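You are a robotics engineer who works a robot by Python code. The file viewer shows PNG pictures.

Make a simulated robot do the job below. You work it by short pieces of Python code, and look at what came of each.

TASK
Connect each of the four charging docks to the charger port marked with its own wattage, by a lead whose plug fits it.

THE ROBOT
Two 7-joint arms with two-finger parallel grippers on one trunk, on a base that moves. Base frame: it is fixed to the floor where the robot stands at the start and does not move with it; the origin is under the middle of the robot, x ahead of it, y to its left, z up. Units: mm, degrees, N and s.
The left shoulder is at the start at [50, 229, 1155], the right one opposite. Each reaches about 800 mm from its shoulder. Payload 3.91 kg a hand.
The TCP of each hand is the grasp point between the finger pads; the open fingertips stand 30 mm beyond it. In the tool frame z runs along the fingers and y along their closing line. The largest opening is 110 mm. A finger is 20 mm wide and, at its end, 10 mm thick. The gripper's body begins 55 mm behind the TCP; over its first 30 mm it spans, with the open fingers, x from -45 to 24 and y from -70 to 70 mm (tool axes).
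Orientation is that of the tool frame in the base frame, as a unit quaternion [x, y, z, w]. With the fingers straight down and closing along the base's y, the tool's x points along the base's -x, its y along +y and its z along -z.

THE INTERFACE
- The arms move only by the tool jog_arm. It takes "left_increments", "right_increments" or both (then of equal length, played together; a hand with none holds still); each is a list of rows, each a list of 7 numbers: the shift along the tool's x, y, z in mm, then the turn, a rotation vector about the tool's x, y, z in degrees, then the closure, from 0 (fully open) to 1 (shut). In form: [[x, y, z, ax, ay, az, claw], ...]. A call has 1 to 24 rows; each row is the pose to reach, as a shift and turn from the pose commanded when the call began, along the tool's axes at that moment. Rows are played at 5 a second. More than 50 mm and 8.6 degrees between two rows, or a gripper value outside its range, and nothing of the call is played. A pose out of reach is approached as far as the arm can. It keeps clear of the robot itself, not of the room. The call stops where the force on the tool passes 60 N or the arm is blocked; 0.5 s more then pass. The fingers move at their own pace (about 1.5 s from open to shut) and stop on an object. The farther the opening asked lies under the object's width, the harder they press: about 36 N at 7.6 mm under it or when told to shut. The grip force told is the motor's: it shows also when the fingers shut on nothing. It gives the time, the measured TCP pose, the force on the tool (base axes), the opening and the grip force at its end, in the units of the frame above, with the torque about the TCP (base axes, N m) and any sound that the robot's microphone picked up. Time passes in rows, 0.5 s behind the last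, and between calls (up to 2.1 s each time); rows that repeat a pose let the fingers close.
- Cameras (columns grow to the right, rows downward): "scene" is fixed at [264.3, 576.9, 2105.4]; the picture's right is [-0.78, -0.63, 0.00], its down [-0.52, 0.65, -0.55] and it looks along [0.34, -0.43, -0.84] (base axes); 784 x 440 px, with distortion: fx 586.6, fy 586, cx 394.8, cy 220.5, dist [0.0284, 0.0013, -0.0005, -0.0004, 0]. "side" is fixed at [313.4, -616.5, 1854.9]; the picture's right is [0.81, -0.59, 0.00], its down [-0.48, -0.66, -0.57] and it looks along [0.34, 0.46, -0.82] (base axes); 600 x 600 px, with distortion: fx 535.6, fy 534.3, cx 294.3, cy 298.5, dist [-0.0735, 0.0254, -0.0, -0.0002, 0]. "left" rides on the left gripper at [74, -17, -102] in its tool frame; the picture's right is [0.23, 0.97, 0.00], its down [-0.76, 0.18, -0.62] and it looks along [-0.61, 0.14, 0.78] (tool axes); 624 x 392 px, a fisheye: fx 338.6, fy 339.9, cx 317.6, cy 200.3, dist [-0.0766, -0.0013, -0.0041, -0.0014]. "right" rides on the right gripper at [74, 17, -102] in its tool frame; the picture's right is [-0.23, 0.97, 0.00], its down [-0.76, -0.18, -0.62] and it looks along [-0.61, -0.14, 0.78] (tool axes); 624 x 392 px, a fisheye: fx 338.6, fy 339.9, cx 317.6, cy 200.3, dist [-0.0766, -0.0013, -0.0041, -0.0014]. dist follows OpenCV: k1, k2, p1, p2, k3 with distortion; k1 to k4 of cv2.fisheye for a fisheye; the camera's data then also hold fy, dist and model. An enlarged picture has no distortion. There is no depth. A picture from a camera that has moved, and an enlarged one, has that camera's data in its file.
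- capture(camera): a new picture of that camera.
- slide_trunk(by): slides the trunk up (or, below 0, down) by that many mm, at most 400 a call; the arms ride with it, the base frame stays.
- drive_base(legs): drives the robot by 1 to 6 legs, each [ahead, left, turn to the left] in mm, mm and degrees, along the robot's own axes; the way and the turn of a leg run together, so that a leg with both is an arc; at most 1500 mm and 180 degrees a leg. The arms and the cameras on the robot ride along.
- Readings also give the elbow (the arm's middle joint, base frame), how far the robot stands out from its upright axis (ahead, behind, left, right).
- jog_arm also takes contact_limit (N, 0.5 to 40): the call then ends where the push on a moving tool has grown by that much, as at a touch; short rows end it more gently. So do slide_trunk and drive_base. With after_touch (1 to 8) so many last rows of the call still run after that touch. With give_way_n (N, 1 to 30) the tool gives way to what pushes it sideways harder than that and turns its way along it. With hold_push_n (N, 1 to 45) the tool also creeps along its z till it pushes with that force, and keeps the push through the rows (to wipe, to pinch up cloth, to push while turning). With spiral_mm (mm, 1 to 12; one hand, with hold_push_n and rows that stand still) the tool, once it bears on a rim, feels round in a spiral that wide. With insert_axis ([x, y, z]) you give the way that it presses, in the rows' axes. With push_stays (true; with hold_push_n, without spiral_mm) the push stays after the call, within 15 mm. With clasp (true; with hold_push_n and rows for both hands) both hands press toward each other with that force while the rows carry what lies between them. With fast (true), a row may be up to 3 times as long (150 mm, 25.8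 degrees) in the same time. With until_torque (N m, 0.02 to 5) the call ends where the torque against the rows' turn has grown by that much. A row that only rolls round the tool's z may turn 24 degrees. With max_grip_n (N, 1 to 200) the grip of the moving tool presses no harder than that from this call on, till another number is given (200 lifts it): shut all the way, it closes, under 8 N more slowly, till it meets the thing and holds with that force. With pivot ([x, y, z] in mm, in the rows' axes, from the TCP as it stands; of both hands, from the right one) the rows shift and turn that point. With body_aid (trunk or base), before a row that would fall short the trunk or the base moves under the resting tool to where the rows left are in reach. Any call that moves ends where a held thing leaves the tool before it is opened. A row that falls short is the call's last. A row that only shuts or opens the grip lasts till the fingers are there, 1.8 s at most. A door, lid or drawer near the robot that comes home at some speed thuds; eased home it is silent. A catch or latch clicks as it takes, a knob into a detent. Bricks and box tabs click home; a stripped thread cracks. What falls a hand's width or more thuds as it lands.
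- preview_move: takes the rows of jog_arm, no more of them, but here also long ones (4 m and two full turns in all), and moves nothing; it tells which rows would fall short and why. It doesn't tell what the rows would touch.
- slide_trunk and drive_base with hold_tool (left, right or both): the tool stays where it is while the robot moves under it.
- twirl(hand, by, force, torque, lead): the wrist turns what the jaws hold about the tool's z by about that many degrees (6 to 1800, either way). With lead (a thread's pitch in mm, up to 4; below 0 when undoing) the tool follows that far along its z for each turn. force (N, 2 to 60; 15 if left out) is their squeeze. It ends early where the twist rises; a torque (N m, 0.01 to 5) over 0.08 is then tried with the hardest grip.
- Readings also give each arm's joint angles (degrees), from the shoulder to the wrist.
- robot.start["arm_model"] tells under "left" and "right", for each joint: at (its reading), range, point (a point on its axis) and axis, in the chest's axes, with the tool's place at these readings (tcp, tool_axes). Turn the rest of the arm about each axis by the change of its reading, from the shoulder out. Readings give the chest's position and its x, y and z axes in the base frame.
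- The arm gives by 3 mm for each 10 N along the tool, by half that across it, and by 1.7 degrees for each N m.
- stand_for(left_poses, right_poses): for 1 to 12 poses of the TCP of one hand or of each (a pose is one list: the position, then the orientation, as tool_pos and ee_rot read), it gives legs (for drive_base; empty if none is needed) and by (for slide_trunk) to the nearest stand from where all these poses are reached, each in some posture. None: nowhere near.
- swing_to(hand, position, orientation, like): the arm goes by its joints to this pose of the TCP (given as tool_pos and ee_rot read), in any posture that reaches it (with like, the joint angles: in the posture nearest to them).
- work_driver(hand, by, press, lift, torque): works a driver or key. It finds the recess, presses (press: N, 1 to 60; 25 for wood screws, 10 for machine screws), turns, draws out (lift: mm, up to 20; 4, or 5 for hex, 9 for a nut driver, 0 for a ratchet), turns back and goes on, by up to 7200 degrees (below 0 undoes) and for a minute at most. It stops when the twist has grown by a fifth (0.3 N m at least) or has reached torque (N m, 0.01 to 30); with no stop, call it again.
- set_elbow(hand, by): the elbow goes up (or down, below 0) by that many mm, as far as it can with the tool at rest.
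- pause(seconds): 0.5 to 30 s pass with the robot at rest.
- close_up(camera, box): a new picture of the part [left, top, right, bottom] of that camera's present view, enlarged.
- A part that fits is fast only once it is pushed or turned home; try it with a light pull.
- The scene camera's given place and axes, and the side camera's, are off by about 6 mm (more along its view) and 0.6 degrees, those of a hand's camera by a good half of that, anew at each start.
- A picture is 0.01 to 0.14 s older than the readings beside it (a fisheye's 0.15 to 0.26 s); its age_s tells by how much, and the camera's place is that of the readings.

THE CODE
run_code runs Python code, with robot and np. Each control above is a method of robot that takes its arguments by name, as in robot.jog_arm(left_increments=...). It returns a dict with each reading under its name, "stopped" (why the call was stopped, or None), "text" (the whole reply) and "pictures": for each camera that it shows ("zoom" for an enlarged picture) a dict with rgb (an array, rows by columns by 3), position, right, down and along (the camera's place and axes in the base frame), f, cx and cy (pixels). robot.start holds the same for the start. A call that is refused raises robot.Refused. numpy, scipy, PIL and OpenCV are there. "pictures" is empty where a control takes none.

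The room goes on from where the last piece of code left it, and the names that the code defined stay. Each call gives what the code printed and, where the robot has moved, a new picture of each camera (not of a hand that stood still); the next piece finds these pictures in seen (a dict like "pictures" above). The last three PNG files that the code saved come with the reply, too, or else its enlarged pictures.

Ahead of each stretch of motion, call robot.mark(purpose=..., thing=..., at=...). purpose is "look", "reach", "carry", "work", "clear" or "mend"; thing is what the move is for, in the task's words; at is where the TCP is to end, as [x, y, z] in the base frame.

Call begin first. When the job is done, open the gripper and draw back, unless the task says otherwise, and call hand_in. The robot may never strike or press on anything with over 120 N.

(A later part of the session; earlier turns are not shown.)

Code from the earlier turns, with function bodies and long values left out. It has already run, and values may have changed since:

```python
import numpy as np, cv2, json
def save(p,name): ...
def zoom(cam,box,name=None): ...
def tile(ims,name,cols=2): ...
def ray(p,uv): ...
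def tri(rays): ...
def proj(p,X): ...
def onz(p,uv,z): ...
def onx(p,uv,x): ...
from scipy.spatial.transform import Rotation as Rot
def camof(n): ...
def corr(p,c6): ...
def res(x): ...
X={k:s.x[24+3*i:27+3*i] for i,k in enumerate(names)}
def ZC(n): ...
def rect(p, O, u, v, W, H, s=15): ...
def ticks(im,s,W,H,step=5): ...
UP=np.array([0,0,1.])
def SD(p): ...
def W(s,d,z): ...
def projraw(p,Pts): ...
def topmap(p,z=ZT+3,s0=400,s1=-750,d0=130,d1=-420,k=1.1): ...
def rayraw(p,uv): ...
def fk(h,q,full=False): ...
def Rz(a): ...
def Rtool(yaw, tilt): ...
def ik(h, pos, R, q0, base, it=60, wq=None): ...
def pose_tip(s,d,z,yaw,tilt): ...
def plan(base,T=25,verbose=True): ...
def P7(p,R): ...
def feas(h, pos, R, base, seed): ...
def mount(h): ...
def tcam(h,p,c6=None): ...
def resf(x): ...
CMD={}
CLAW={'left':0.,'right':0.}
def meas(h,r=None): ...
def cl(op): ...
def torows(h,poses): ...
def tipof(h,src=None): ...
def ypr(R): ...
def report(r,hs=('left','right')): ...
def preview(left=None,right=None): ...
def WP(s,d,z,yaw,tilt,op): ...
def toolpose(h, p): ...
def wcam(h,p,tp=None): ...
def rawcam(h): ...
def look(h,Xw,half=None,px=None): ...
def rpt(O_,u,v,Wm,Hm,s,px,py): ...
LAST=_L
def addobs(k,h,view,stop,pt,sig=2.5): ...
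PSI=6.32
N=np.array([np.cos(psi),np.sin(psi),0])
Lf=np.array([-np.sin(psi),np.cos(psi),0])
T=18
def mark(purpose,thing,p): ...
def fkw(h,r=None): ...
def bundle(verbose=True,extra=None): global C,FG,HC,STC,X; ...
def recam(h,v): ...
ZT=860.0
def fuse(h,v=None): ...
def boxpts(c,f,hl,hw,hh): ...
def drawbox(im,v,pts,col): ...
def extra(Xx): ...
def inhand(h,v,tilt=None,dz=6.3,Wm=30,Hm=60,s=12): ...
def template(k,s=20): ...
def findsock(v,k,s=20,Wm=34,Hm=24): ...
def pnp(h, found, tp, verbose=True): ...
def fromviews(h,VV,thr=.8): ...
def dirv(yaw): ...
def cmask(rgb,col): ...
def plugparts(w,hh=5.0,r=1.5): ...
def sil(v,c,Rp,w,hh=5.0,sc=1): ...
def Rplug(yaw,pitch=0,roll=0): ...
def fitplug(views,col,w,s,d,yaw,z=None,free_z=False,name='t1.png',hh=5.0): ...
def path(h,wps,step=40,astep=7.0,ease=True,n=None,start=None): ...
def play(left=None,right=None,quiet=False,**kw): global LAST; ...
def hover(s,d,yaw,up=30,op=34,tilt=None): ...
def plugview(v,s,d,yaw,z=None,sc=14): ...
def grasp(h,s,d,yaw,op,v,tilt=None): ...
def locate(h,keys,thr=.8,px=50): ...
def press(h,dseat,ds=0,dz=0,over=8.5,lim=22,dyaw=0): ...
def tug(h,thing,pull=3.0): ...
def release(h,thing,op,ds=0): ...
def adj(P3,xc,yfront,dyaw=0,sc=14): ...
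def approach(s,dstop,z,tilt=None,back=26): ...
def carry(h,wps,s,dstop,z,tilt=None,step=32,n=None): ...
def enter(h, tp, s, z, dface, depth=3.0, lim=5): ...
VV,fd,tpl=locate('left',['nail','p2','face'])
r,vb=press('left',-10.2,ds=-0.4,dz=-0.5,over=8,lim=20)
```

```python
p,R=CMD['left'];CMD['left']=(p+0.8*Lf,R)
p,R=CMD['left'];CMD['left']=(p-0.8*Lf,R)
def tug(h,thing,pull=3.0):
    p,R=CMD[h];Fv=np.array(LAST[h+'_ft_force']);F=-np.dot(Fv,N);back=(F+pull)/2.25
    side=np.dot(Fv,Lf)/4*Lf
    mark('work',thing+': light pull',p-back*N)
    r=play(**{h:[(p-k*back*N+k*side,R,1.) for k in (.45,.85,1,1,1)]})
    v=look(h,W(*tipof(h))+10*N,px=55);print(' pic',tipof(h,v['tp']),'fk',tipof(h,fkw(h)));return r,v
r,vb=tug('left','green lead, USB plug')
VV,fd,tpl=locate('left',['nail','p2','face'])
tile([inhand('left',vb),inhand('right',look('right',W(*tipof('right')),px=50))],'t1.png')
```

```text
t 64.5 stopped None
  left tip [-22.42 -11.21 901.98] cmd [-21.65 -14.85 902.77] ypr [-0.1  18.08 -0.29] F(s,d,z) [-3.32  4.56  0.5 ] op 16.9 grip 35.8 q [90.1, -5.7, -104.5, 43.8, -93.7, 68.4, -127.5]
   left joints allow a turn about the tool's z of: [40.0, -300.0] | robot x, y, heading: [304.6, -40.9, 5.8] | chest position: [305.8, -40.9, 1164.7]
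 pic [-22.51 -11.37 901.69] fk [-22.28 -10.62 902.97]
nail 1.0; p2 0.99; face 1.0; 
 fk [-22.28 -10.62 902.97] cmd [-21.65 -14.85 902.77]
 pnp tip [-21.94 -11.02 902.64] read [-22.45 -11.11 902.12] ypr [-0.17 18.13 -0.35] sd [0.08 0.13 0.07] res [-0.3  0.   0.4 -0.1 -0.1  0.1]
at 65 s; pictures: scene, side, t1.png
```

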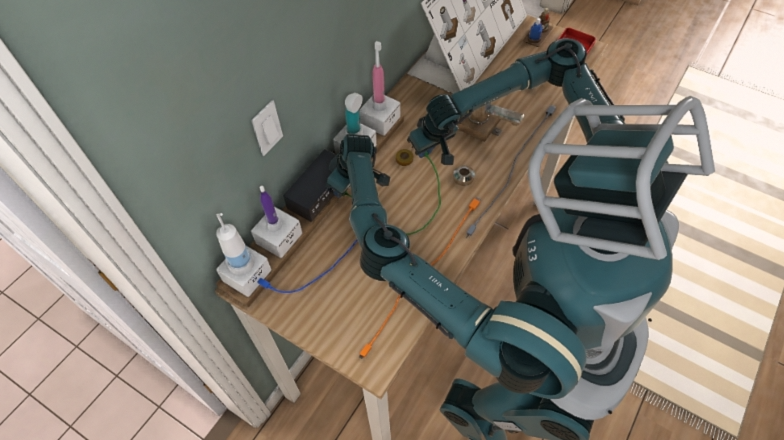

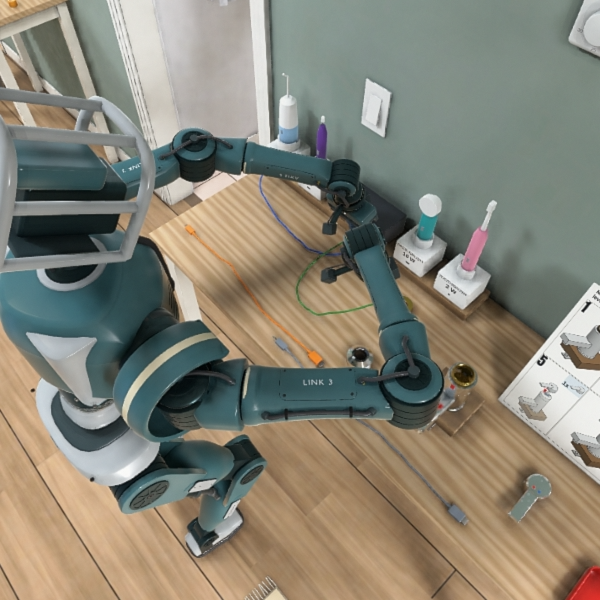

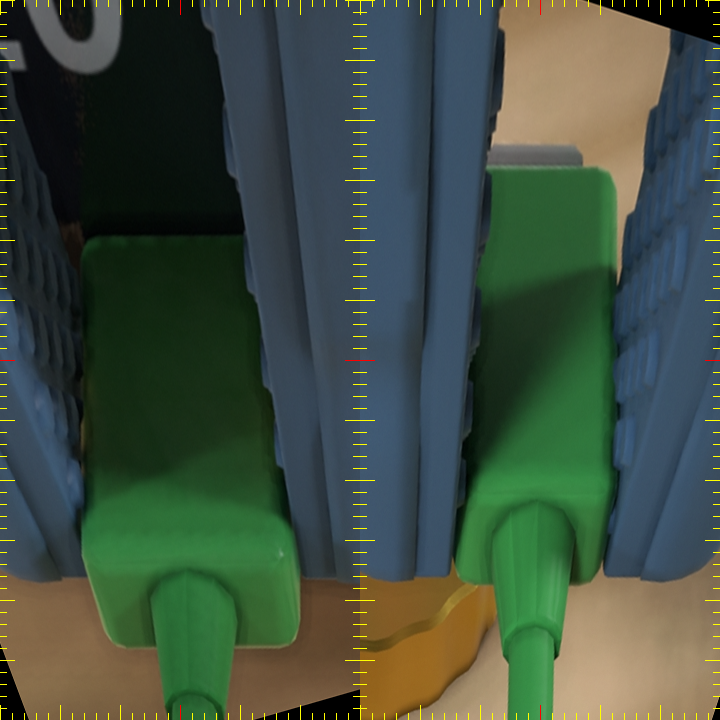

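```python
w0=release('left','green lead, USB plug',28)
PO=(*SD(X['orangeS'])[:2],87.8);hv=hover(PO[0]-1.5,PO[1],PO[2],op=30)
pl=path('left',[w0,WP(60,-110,985,20,T,30),WP(225,-255,965,72,T,30),(hv[0]-hv[1][:,2]*22,Rtool(PSI+86,T),cl(30)),hv])
s,d,z=SD(X['face'])
pr=carry('right',[WP(-185,-95,922,-10,T,0)],s+0.2,-28,902.2,step=22)
pr=[(CMD['right'][0],CMD['right'][1],1.)]*5+pr
print(len(pl),len(pr));preview(left=pl,right=pr)
mark('carry','green lead, flat plug to the face brush dock',pr[-1][0])
r=play(left=pl,right=pr)
VV,fd,tpr=locate('right',['p2','p5','face','tooth'])
va=look('right',W(*tipof('right'))+12*N,px=60);save(va,'t1.png')
tile([ticks(rect(wcam('right',va,tpr),X['face'],-Lf,-UP,30,30,20),20,30,30),inhand('right',va)],'t2.png',2)
```

```text
19 17
every row is in reach
!! deviation/stop
t 69.6 stopped None
  left tip [ 270.6  -288.3   885.41] cmd [ 271.42 -288.15  885.3 ] ypr [87.49 17.65 -0.84] F(s,d,z) [-0.2  -0.02  0.8 ] op 29.7 grip 0.1 q [102.3, 51.4, -118.9, 126.1, -101.6, 86.5, -17.3]
  right tip [-167.47  -27.78  902.72] cmd [-165.57  -28.    902.2 ] ypr [-0.37 18.33  0.2 ] F(s,d,z) [0.56 0.36 0.  ] op 12.2 grip 36.1 q [88.5, 31.0, -97.6, 75.9, -102.9, 68.9, -131.1]
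   left joints allow a turn about the tool's z of: [150.0, -190.0] | right joints allow a turn about the tool's z of: [310.0, -40.0] | robot x, y, heading: [304.5, -40.8, 5.8] | chest position: [304.6, -40.0, 1164.4]
p5 0.99; face 0.63; tooth 0.98; 
 fk [-166.51  -28.24  901.99] cmd [-165.57  -28.    902.2 ]
 pnp tip [-167.01  -28.08  903.32] read [-166.92  -27.52  902.48] ypr [-0.42 18.34  0.23] sd [0.14 0.31 0.11] res [ 0.  0. -0. -0.]
at 70 s; pictures: scene, right, left, side, t1.png, t2.png
```

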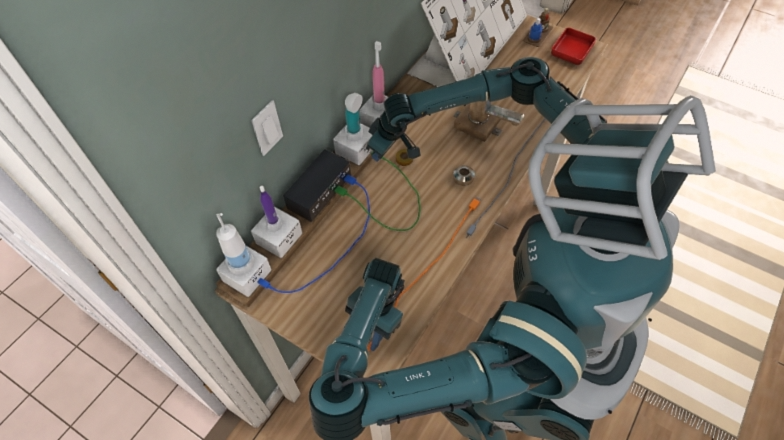

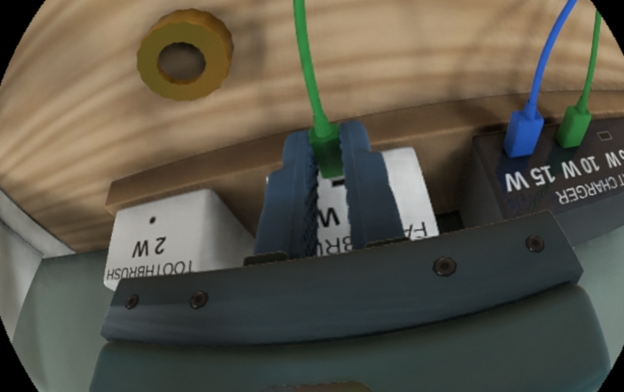

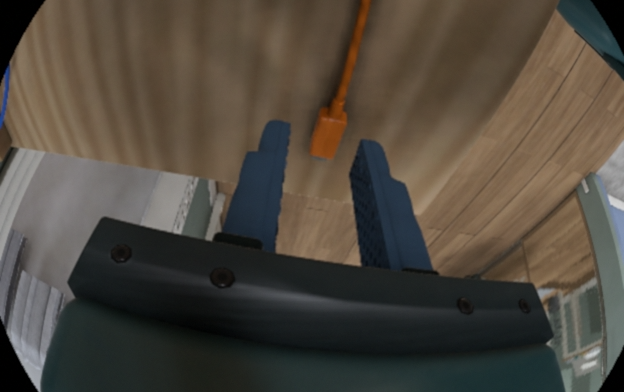

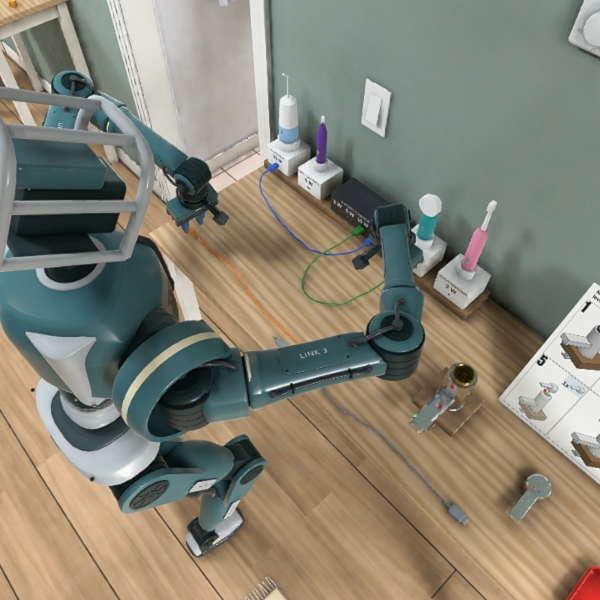

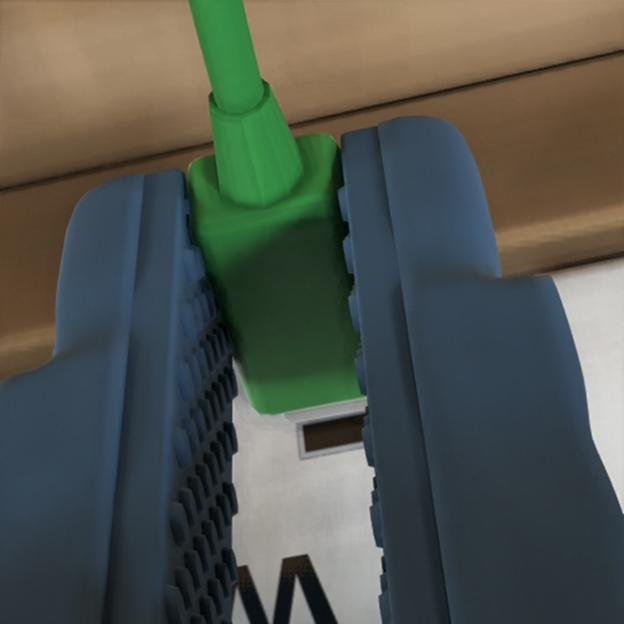

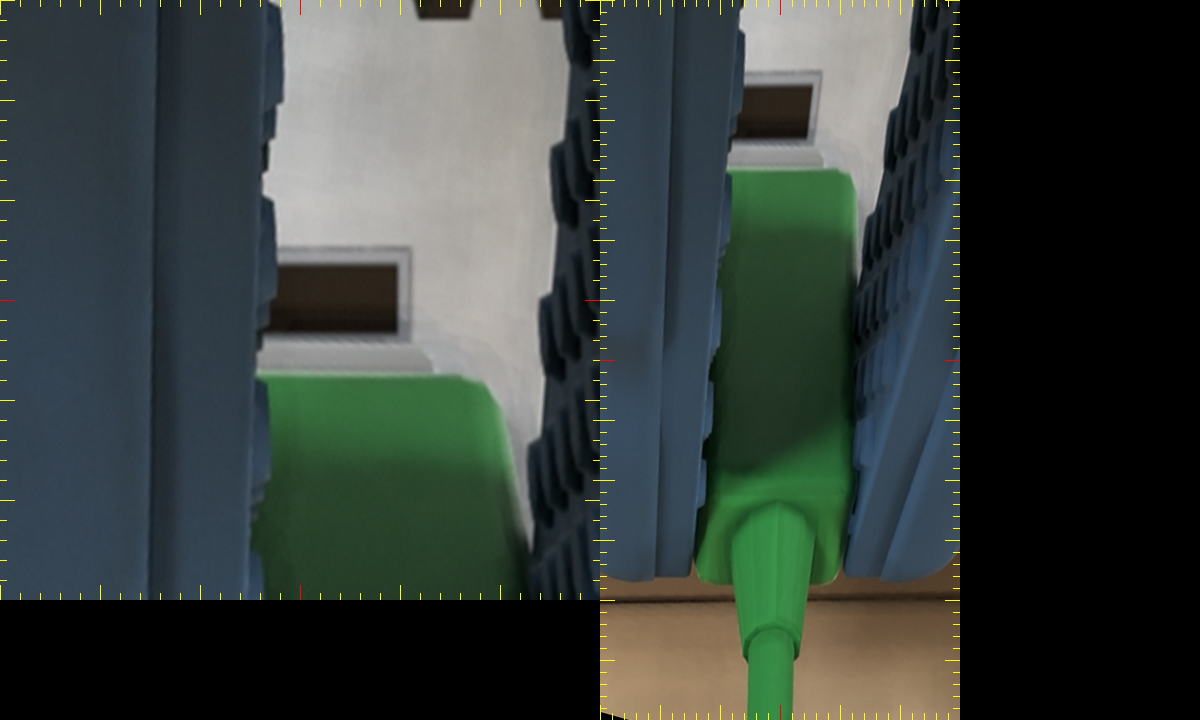

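```python
def play(left=None,right=None,quiet=False,**kw):
    global LAST
    ps={h:list(p) for h,p in (('left',left),('right',right)) if p}
    n=max(len(p) for p in ps.values())
    for h in ps: ps[h]+= [ps[h][-1]]*(n-len(ps[h]))
    k=int(np.ceil(n/24));m=int(np.ceil(n/k))
    for i in range(0,n,m):
        r=robot.jog_arm(**{h+'_increments':torows(h,ps[h][i:i+m]) for h in ps},**kw);LAST=r
        bad=False
        for h in ps:
            p,R,c=ps[h][i:i+m][-1];pm,Rm=meas(h);F=np.linalg.norm(r[h+'_ft_force'])
            if r['stopped'] and 'contact_limit' in kw:
                CMD[h]=(fuse(h)[0],R);bad=True
            elif r['stopped'] or 'hold_push_n' in kw or np.linalg.norm(pm-p)>6+F*.6:
                CMD[h]=fuse(h);bad=bad or bool(r['stopped']) or 'hold_push_n' not in kw
            else: CMD[h]=(p,R)
            CLAW[h]=c
        if bad: print('!! deviation/stop');break
    if not quiet: report(r,tuple(ps))
    return r
def resync(h):
    p,R=fuse(h);R0=CMD[h][1];CMD[h]=((p+CMD[h][0])/2 if np.linalg.norm(p-CMD[h][0])<2 else p,Rot.from_matrix([R,R,R0]).mean().as_matrix())
mark('work','green lead, flat plug into the face brush dock',WP(-165.8,-15.9,902,0,T,0)[0])
r,vb=enter('right',tpr,-165.8,902.2,-22.6);save(vb,'t1.png')
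VV,fd,tpr=locate('right',['p2','p5','tooth'])
tile([ticks(rect(wcam('right',vb,tpr),X['face'],-Lf,-UP,24,16,30),30,24,16)],'t2.png',1)
```

```text
t 71.0 stopped None
  right tip [-165.97  -22.16  901.73] cmd [-165.8  -19.6  902.2] ypr [-0.61 17.74  0.15] F(s,d,z) [-1.54 -3.39  0.  ] op 12.2 grip 35.9 q [88.3, 29.4, -97.4, 72.7, -101.9, 69.2, -132.9]
   right joints allow a turn about the tool's z of: [310.0, -40.0] | robot x, y, heading: [304.4, -40.9, 5.8] | chest position: [304.2, -40.2, 1164.4]
 pic [-164.92  -21.46  901.22] fk [-165.82  -21.59  901.17]
p5 0.99; tooth 0.99; 
 fk [-165.82  -21.59  901.17] cmd [-165.8  -19.6  902.2]
 pnp tip [-165.1   -21.79  902.27] read [-165.22  -21.5   901.21] ypr [-0.61 17.75  0.09] sd [0.13 0.31 0.1 ] res [ 0.  0. -0.  0.]
at 71 s; pictures: scene, right, side, t1.png, t2.png
```

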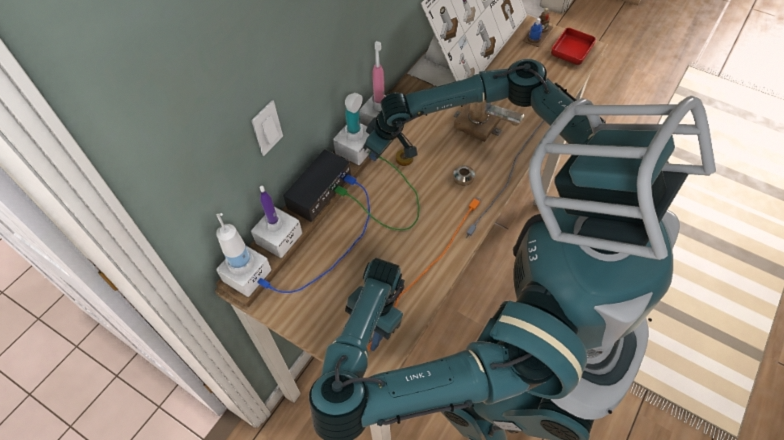

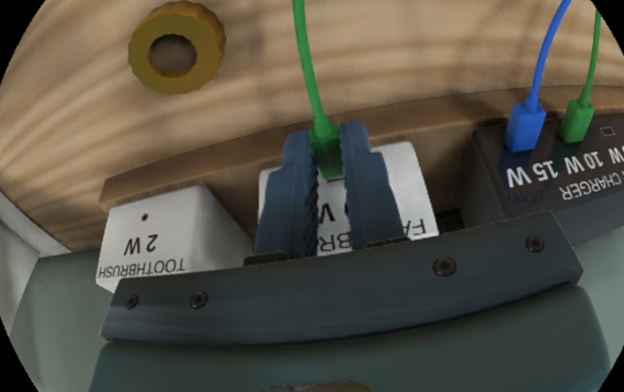

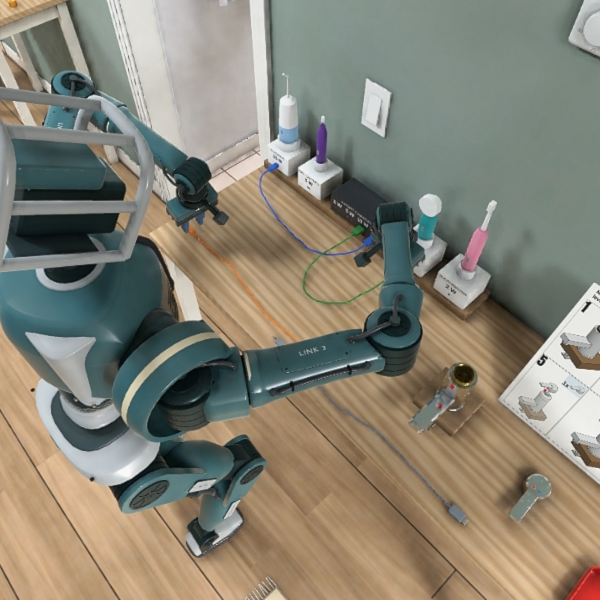

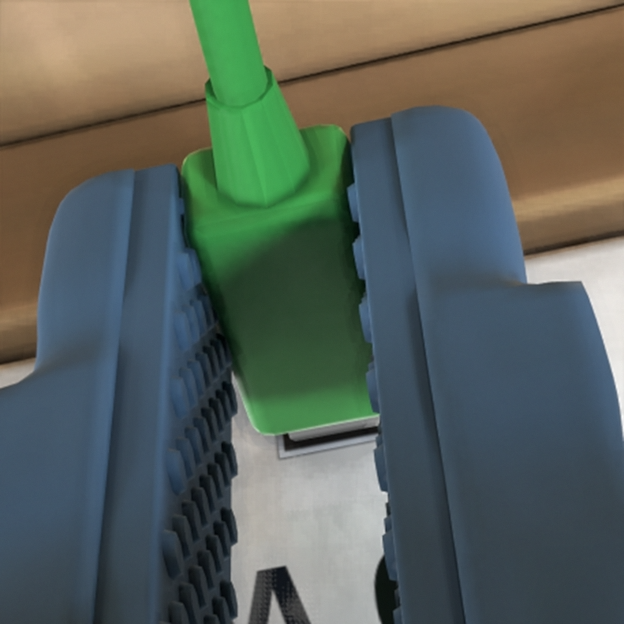

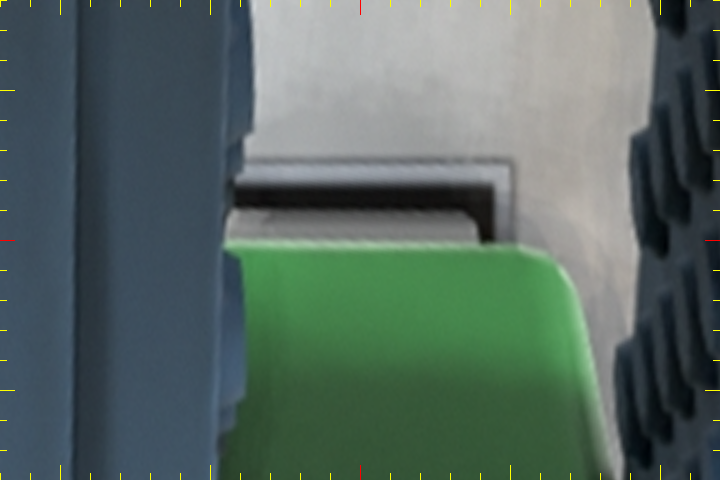

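```python
r,vb=press('right',-15.8,ds=-0.4,dz=0.1,over=7.5,lim=18);save(vb,'t1.png')
```

```text
t 72.8 stopped None
  right tip [-164.59  -16.23  902.08] cmd [-166.2   -8.3  902.3] ypr [-0.44 16.8  -0.17] F(s,d,z) [ -2.15 -18.75   0.1 ] op 12.2 grip 35.8 q [88.0, 27.7, -97.0, 69.1, -100.6, 69.8, -135.4]
   right joints allow a turn about the tool's z of: [310.0, -30.0] | robot x, y, heading: [304.3, -40.9, 5.8] | chest position: [302.7, -40.9, 1164.6] | heard: snap
 pic [-165.18  -15.82  901.76] fk [-165.86  -16.32  901.3 ]
at 73 s; pictures: scene, right, side, t1.png
```

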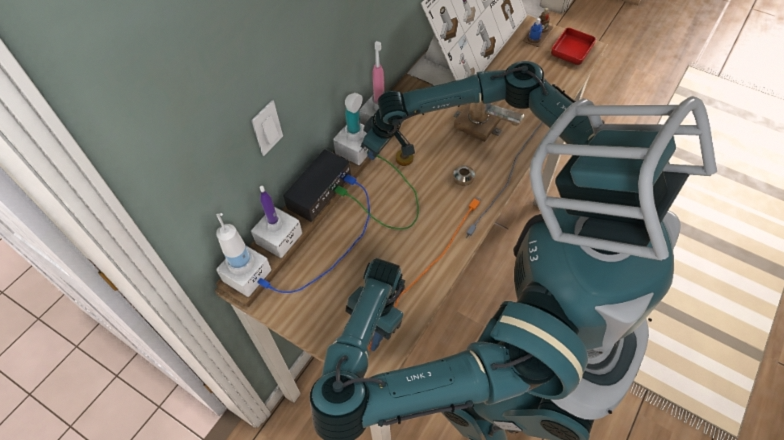

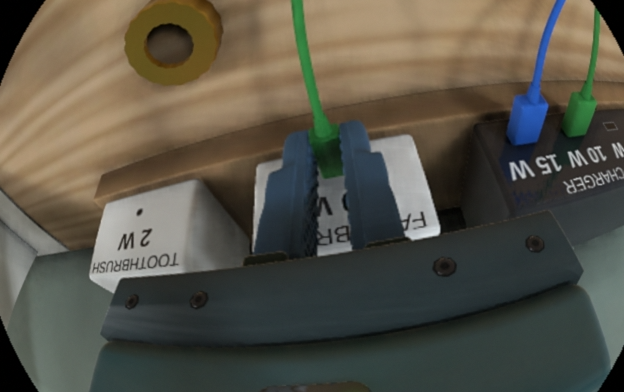

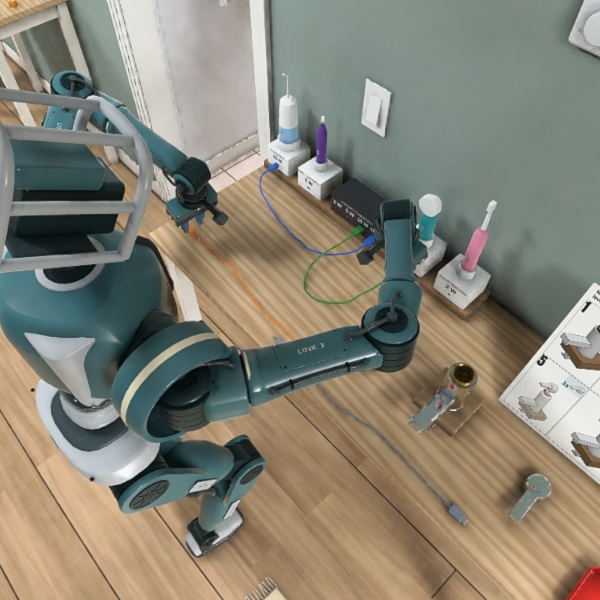

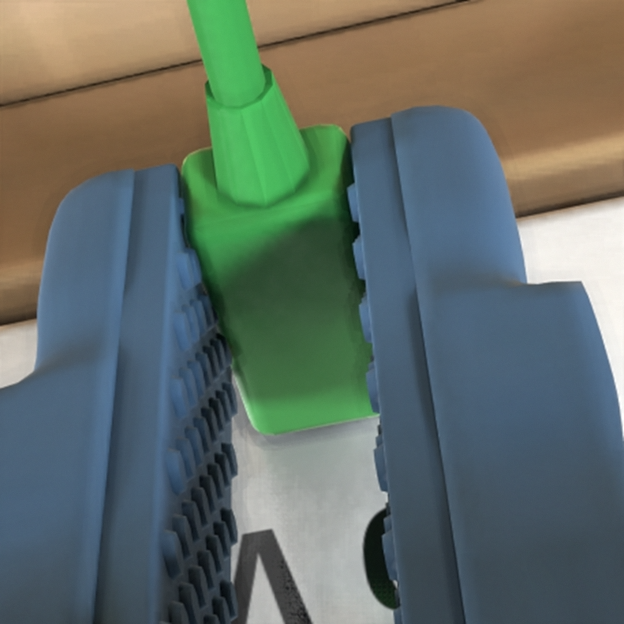

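```python
def tug(h,thing,pull=2.5):
    p,R=CMD[h];Fv=np.array(LAST[h+'_ft_force']);F=-np.dot(Fv,N);back=(F+pull)/2.3
    mark('work',thing+': light pull',p-back*N)
    r=play(**{h:[(p-k*back*N,R,1.) for k in (.45,.85,1,1,1)]})
    v=look(h,W(*tipof(h))+10*N,px=55);print(' pic',tipof(h,v['tp']),'fk',tipof(h,fkw(h)));return r,v
r,vb=tug('right','green lead, flat plug');save(vb,'t1.png')
VV,fd,tpr=locate('right',['p5','tooth'])
vl=look('left',W(PO[0],PO[1],865),45);print(tipof('left',vl['tp']),tipof('left',fkw('left')))
PA=(*SD(X['orangeA'])[:2],-91.5)
tile([plugview(vl,*PO),plugview(look('scene',X['orangeA'],px=65),*PA)],'t2.png')
```

```text
t 73.9 stopped None
  right tip [-165.33  -16.18  899.59] cmd [-166.2   -17.54  902.3 ] ypr [-0.36 18.11  0.21] F(s,d,z) [ 1.37  2.16 -3.3 ] op 12.2 grip 36.3 q [88.1, 29.1, -97.2, 71.7, -102.0, 68.7, -133.6]
   right joints allow a turn about the tool's z of: [310.0, -40.0] | robot x, y, heading: [304.6, -40.8, 5.9] | chest position: [304.3, -39.4, 1165.4]
 pic [-165.32  -15.66  900.08] fk [-165.41  -17.11  901.52]
tooth 0.99; 
 fk [-165.41  -17.11  901.52] cmd [-166.2   -17.54  902.3 ]
 pnp tip [-165.88  -15.61  901.97] read [-165.34  -16.14  900.56] ypr [-0.37 18.12  0.25] sd [1.73 1.44 1.24] res [-0.  0.]
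[ 272.01 -287.17  885.26] [ 272.49 -288.5   886.32]
at 74 s; pictures: scene, side, t1.png, t2.png
```

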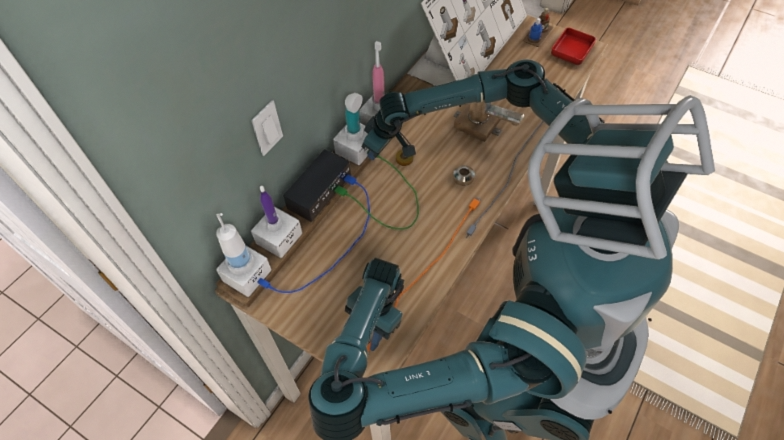

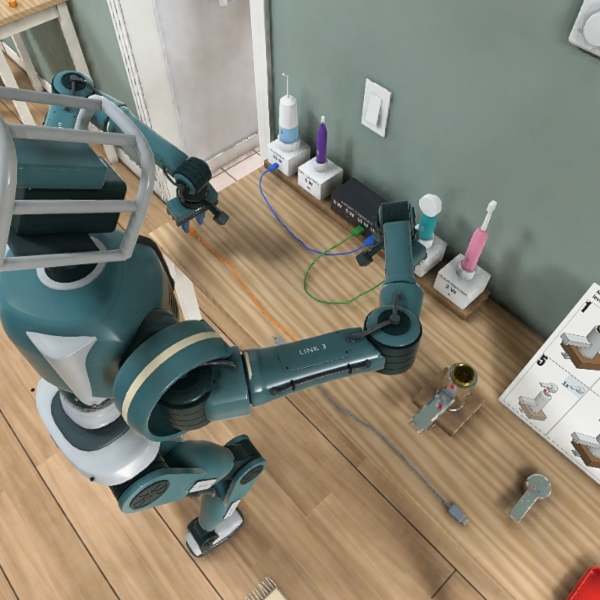

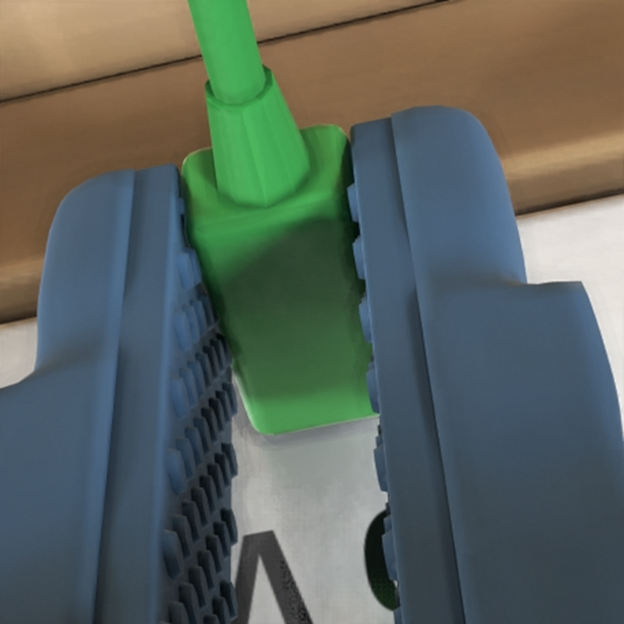

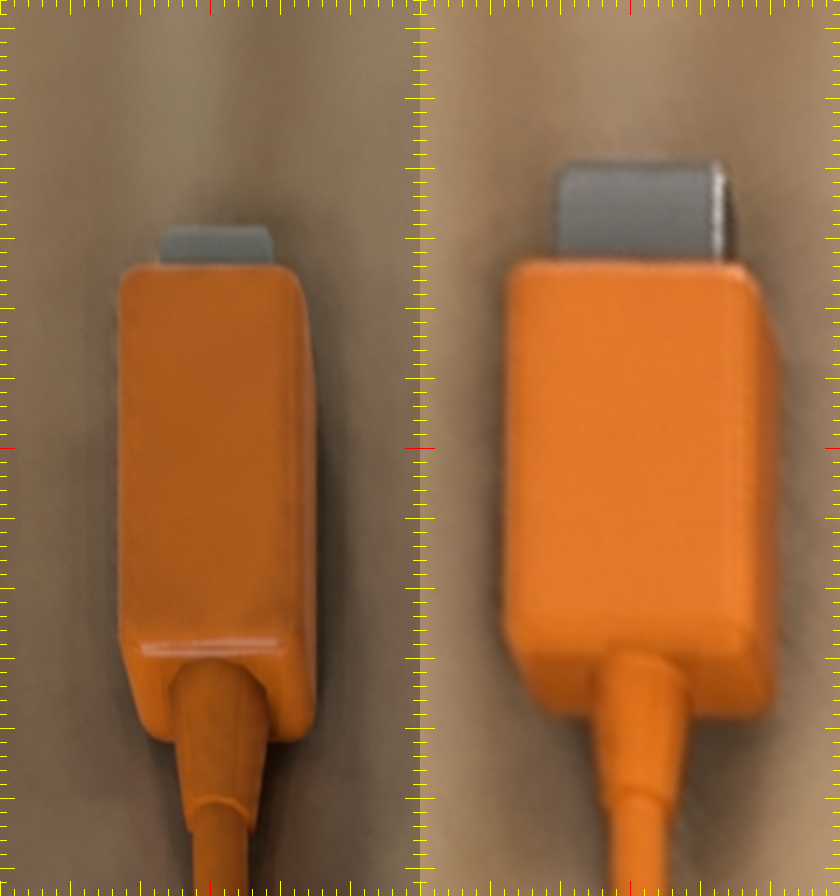

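```python
def release(h,thing,op):
    p,R=CMD[h];F=np.array(LAST[h+'_ft_force']);p=p+F/3.0
    mark('clear',thing,p-R[:,2]*30)
    play(**{h:[(p,R,cl(op))]},quiet=True);resync(h);p,R=CMD[h]
    return (p-R[:,2]*30,R,cl(op+2))
w0=release('right','green lead, flat plug',26)
hv=hover(PA[0]+1,PA[1],PA[2],op=33)
pr=path('right',[w0,WP(-180,-150,965,-40,T,33),(hv[0]-hv[1][:,2]*28+8*N,Rtool(PSI-84,T),cl(33)),hv]);print(len(pr))
mark('reach','orange lead, USB plug',pose_tip(PA[0],PA[1],ZT+4,PA[2],T)[0])
r=play(right=pr)
vr=look('right',W(PA[0],PA[1],865),45);print(tipof('right',vr['tp']),tipof('right',fkw('right')))
vl=look('left',W(PO[0],PO[1],865),45);print(tipof('left',vl['tp']),tipof('left',fkw('left')))
tile([plugview(vl,*PO),plugview(vr,*PA)],'t2.png')
```

```text
18
t 78.4 stopped None
  right tip [-177.63 -309.78  893.11] cmd [-178.52 -308.05  892.53] ypr [-91.82  18.24  -0.07] F(s,d,z) [-0.28 -0.23  0.5 ] op 33.2 grip 0.0 q [89.2, 39.5, -102.4, 124.8, -98.5, 98.0, -2.0]
   right joints allow a turn about the tool's z of: [170.0, -170.0] | robot x, y, heading: [304.5, -40.8, 5.8] | chest position: [305.6, -40.7, 1165.8]
[-177.56 -309.62  893.22] [-178.04 -307.7   893.16]
[ 271.82 -287.61  885.46] [ 271.7  -287.31  885.26]
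at 78 s; pictures: scene, right, side, t2.png
```

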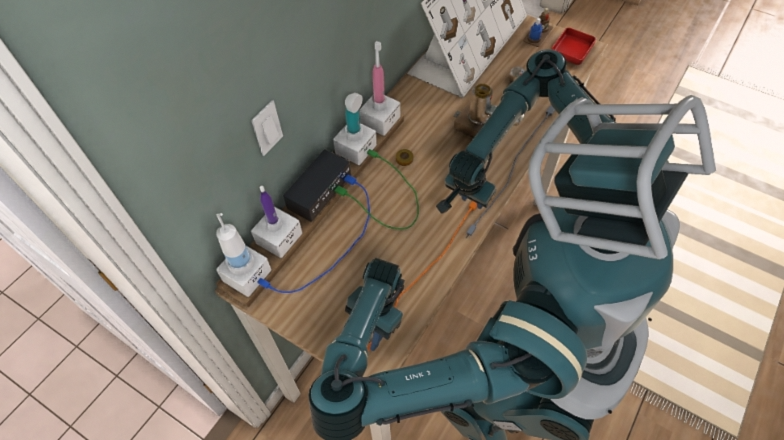

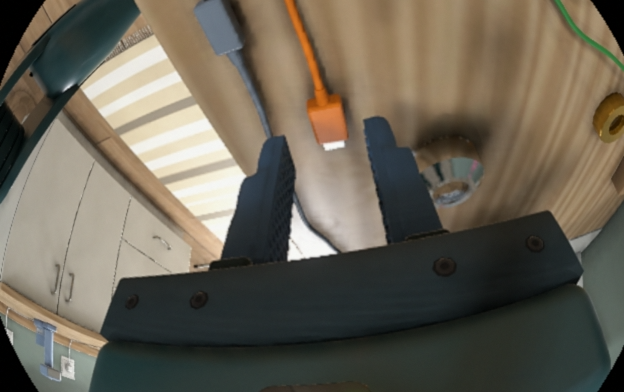

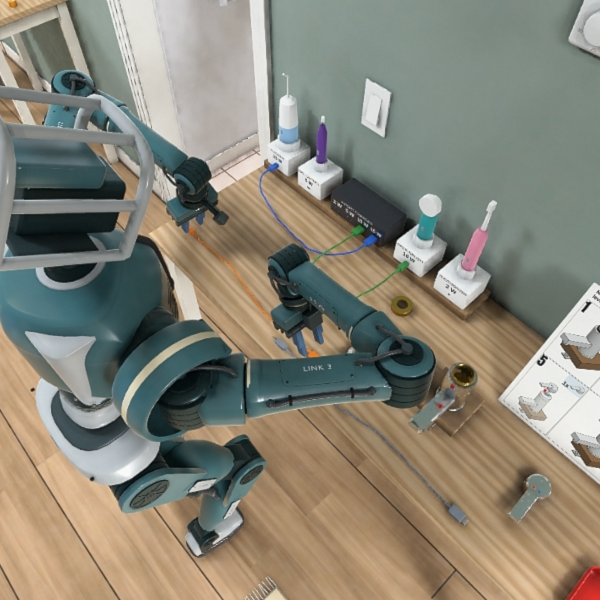

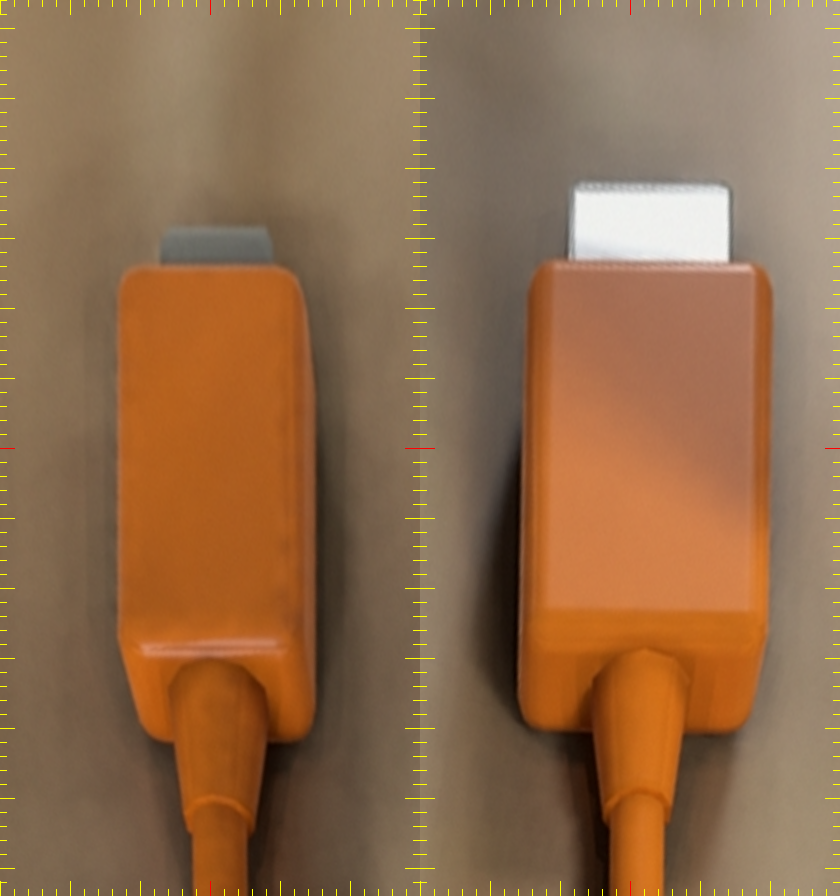

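```python
vgr=grasp('right',*adj(PA,230,262+10,-0.4),31,vr)
mark('reach','orange lead, flat plug',pose_tip(PO[0],PO[1],ZT+4,PO[2],T)[0])
vl=look('left',W(PO[0],PO[1],865),45)
vgl=grasp('left',*adj(PO,210,266+24),29,vl)
tile([inhand('right',vgr),inhand('left',vgl)],'t1.png')
```

```text
!! deviation/stop
stopped in row 10 (right hand): the force on the tool changed by as much as was asked; the commanded pose now lies on the row's line, as far along as the tool got
touch [-187.47 -308.25  863.98] [-187.88 -308.22  863.16] [-0.3, 0.2, 0.6]
t 82.7 stopped None
  right tip [-187.31 -307.93  864.38] cmd [-187.67 -308.12  864.16] ypr [-91.92  18.06  -0.21] F(s,d,z) [-0.43  0.25 -0.6 ] op 16.6 grip 36.3 q [85.9, 40.9, -105.0, 123.9, -103.4, 95.2, -3.3]
   right joints allow a turn about the tool's z of: [180.0, -170.0] | robot x, y, heading: [304.5, -40.8, 5.8] | chest position: [305.6, -40.6, 1165.8]
!! deviation/stop
stopped in row 10 (left hand): the force on the tool changed by as much as was asked; the commanded pose now lies on the row's line, as far along as the tool got
touch [ 279.82 -291.34  862.39] [ 279.8  -290.22  862.96] [0.5, 0.4, 0.6]
t 86.5 stopped None
  left tip [ 280.56 -291.66  864.29] cmd [ 279.75 -290.85  863.25] ypr [87.69 18.16 -0.07] F(s,d,z) [-0.63  0.23 -0.5 ] op 12.5 grip 35.3 q [99.7, 51.7, -120.9, 125.0, -104.6, 84.7, -17.4]
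   left joints allow a turn about the tool's z of: [150.0, -190.0] | robot x, y, heading: [304.5, -40.8, 5.8] | chest position: [305.6, -40.6, 1165.8]
at 86 s; pictures: scene, right, left, side, t1.png
```

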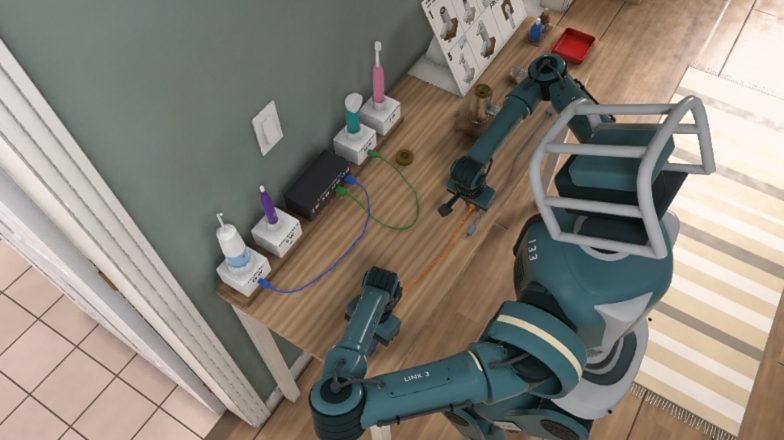

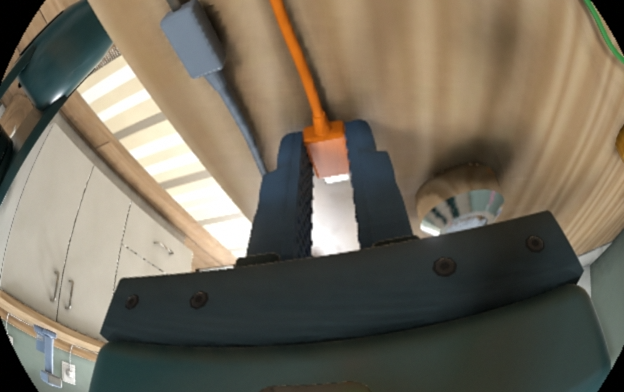

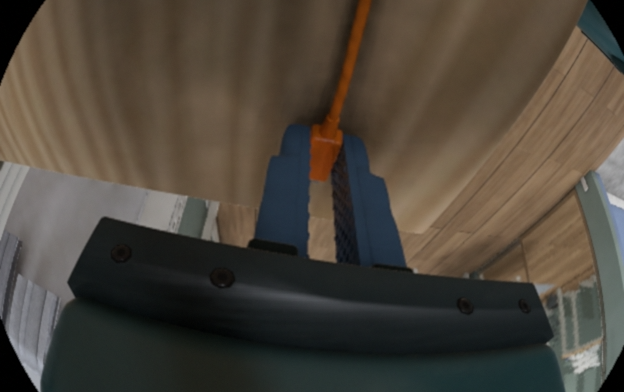

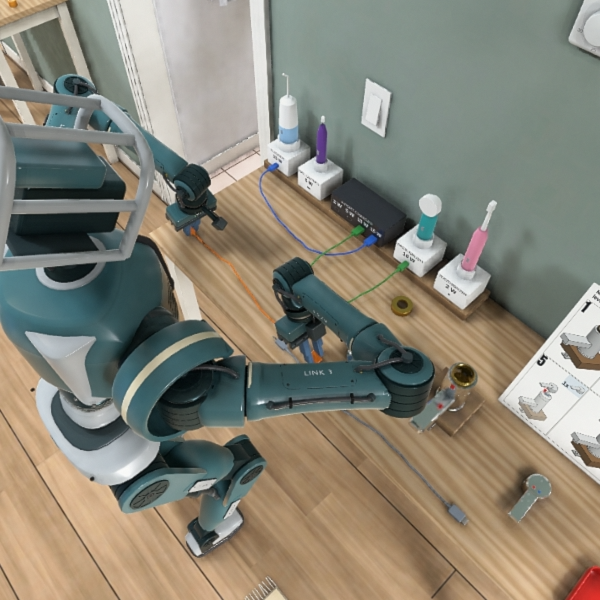

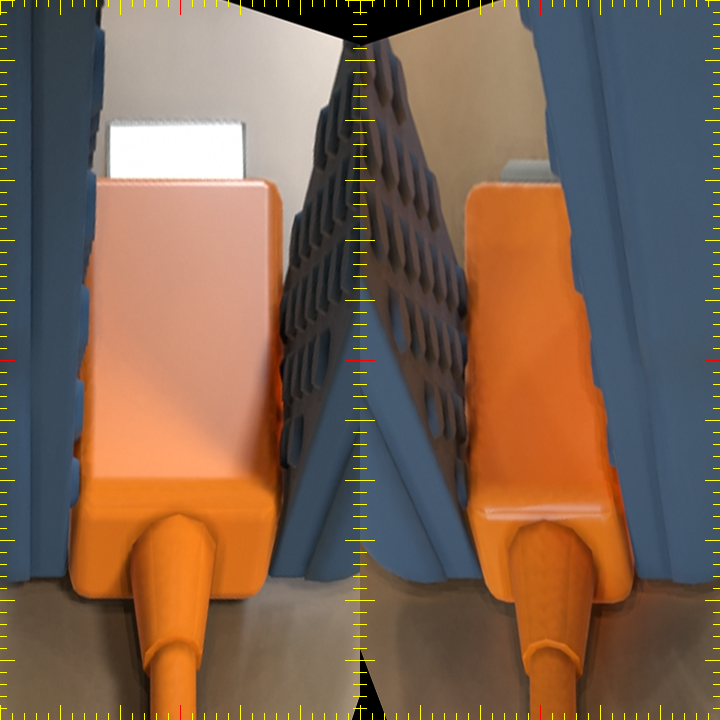

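```python
resync('left');resync('right')
s,d,z=SD(X['p5'])
pr=carry('right',[WP(-180,-304,893,-89,T,0),WP(-115,-225,945,-55,T,0),WP(-25,-125,948,-18,T,0),WP(s-3,-74,922,-2,T,0)],s+0.1,-30,902.1)
pl=path('left',[WP(275,-286,892,86,T,0),WP(250,-220,935,58,T,0),WP(222,-140,938,25,T,0)],n=len(pr)-4);print(len(pl),len(pr))
preview(left=pl,right=pr)
mark('carry','orange lead, USB plug to the 5 W port',pr[-1][0])
r=play(left=pl,right=pr)
VV,fd,tpr=locate('right',['nail','p2','p5','tooth'])
va=look('right',W(*tipof('right'))+12*N,px=60);save(va,'t1.png')
tile([ticks(rect(wcam('right',va,tpr),X['p5'],-Lf,-UP,30,30,20),20,30,30),inhand('right',va)],'t2.png',2)
```

```text
17 21
every row is in reach
t 90.8 stopped None
  left tip [ 221.09 -141.37  938.24] cmd [ 222. -140.  938.] ypr [25.42 17.85  0.07] F(s,d,z) [ 0.09  0.11 -0.4 ] op 12.5 grip 36.1 q [105.1, 42.9, -112.6, 106.3, -101.0, 74.8, -89.5]
  right tip [ 20.49 -30.32 901.98] cmd [ 20.02 -30.   902.1 ] ypr [ 0.09 18.1   0.14] F(s,d,z) [-0.84  0.31  1.  ] op 16.6 grip 36.4 q [87.5, 2.0, -97.4, 56.8, -103.4, 72.2, -121.9]
   left joints allow a turn about the tool's z of: [80.0, -260.0] | right joints allow a turn about the tool's z of: [300.0, -50.0] | robot x, y, heading: [304.5, -40.8, 5.8] | chest position: [305.6, -40.6, 1165.5]
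nail 1.0; p2 0.97; p5 0.88; tooth 0.98; 
 fk [ 20.84 -29.92 901.14] cmd [ 20.02 -30.   902.1 ]
 pnp tip [ 20.81 -31.86 902.07] read [ 21.13 -30.45 901.33] ypr [-0.03 18.14  0.04] sd [0.09 0.09 0.1 ] res [-0.2  0.5  0.8 -0.6 -0.5 -0.2 -0.   0.3]
at 91 s; pictures: scene, right, left, side, t1.png, t2.png
```

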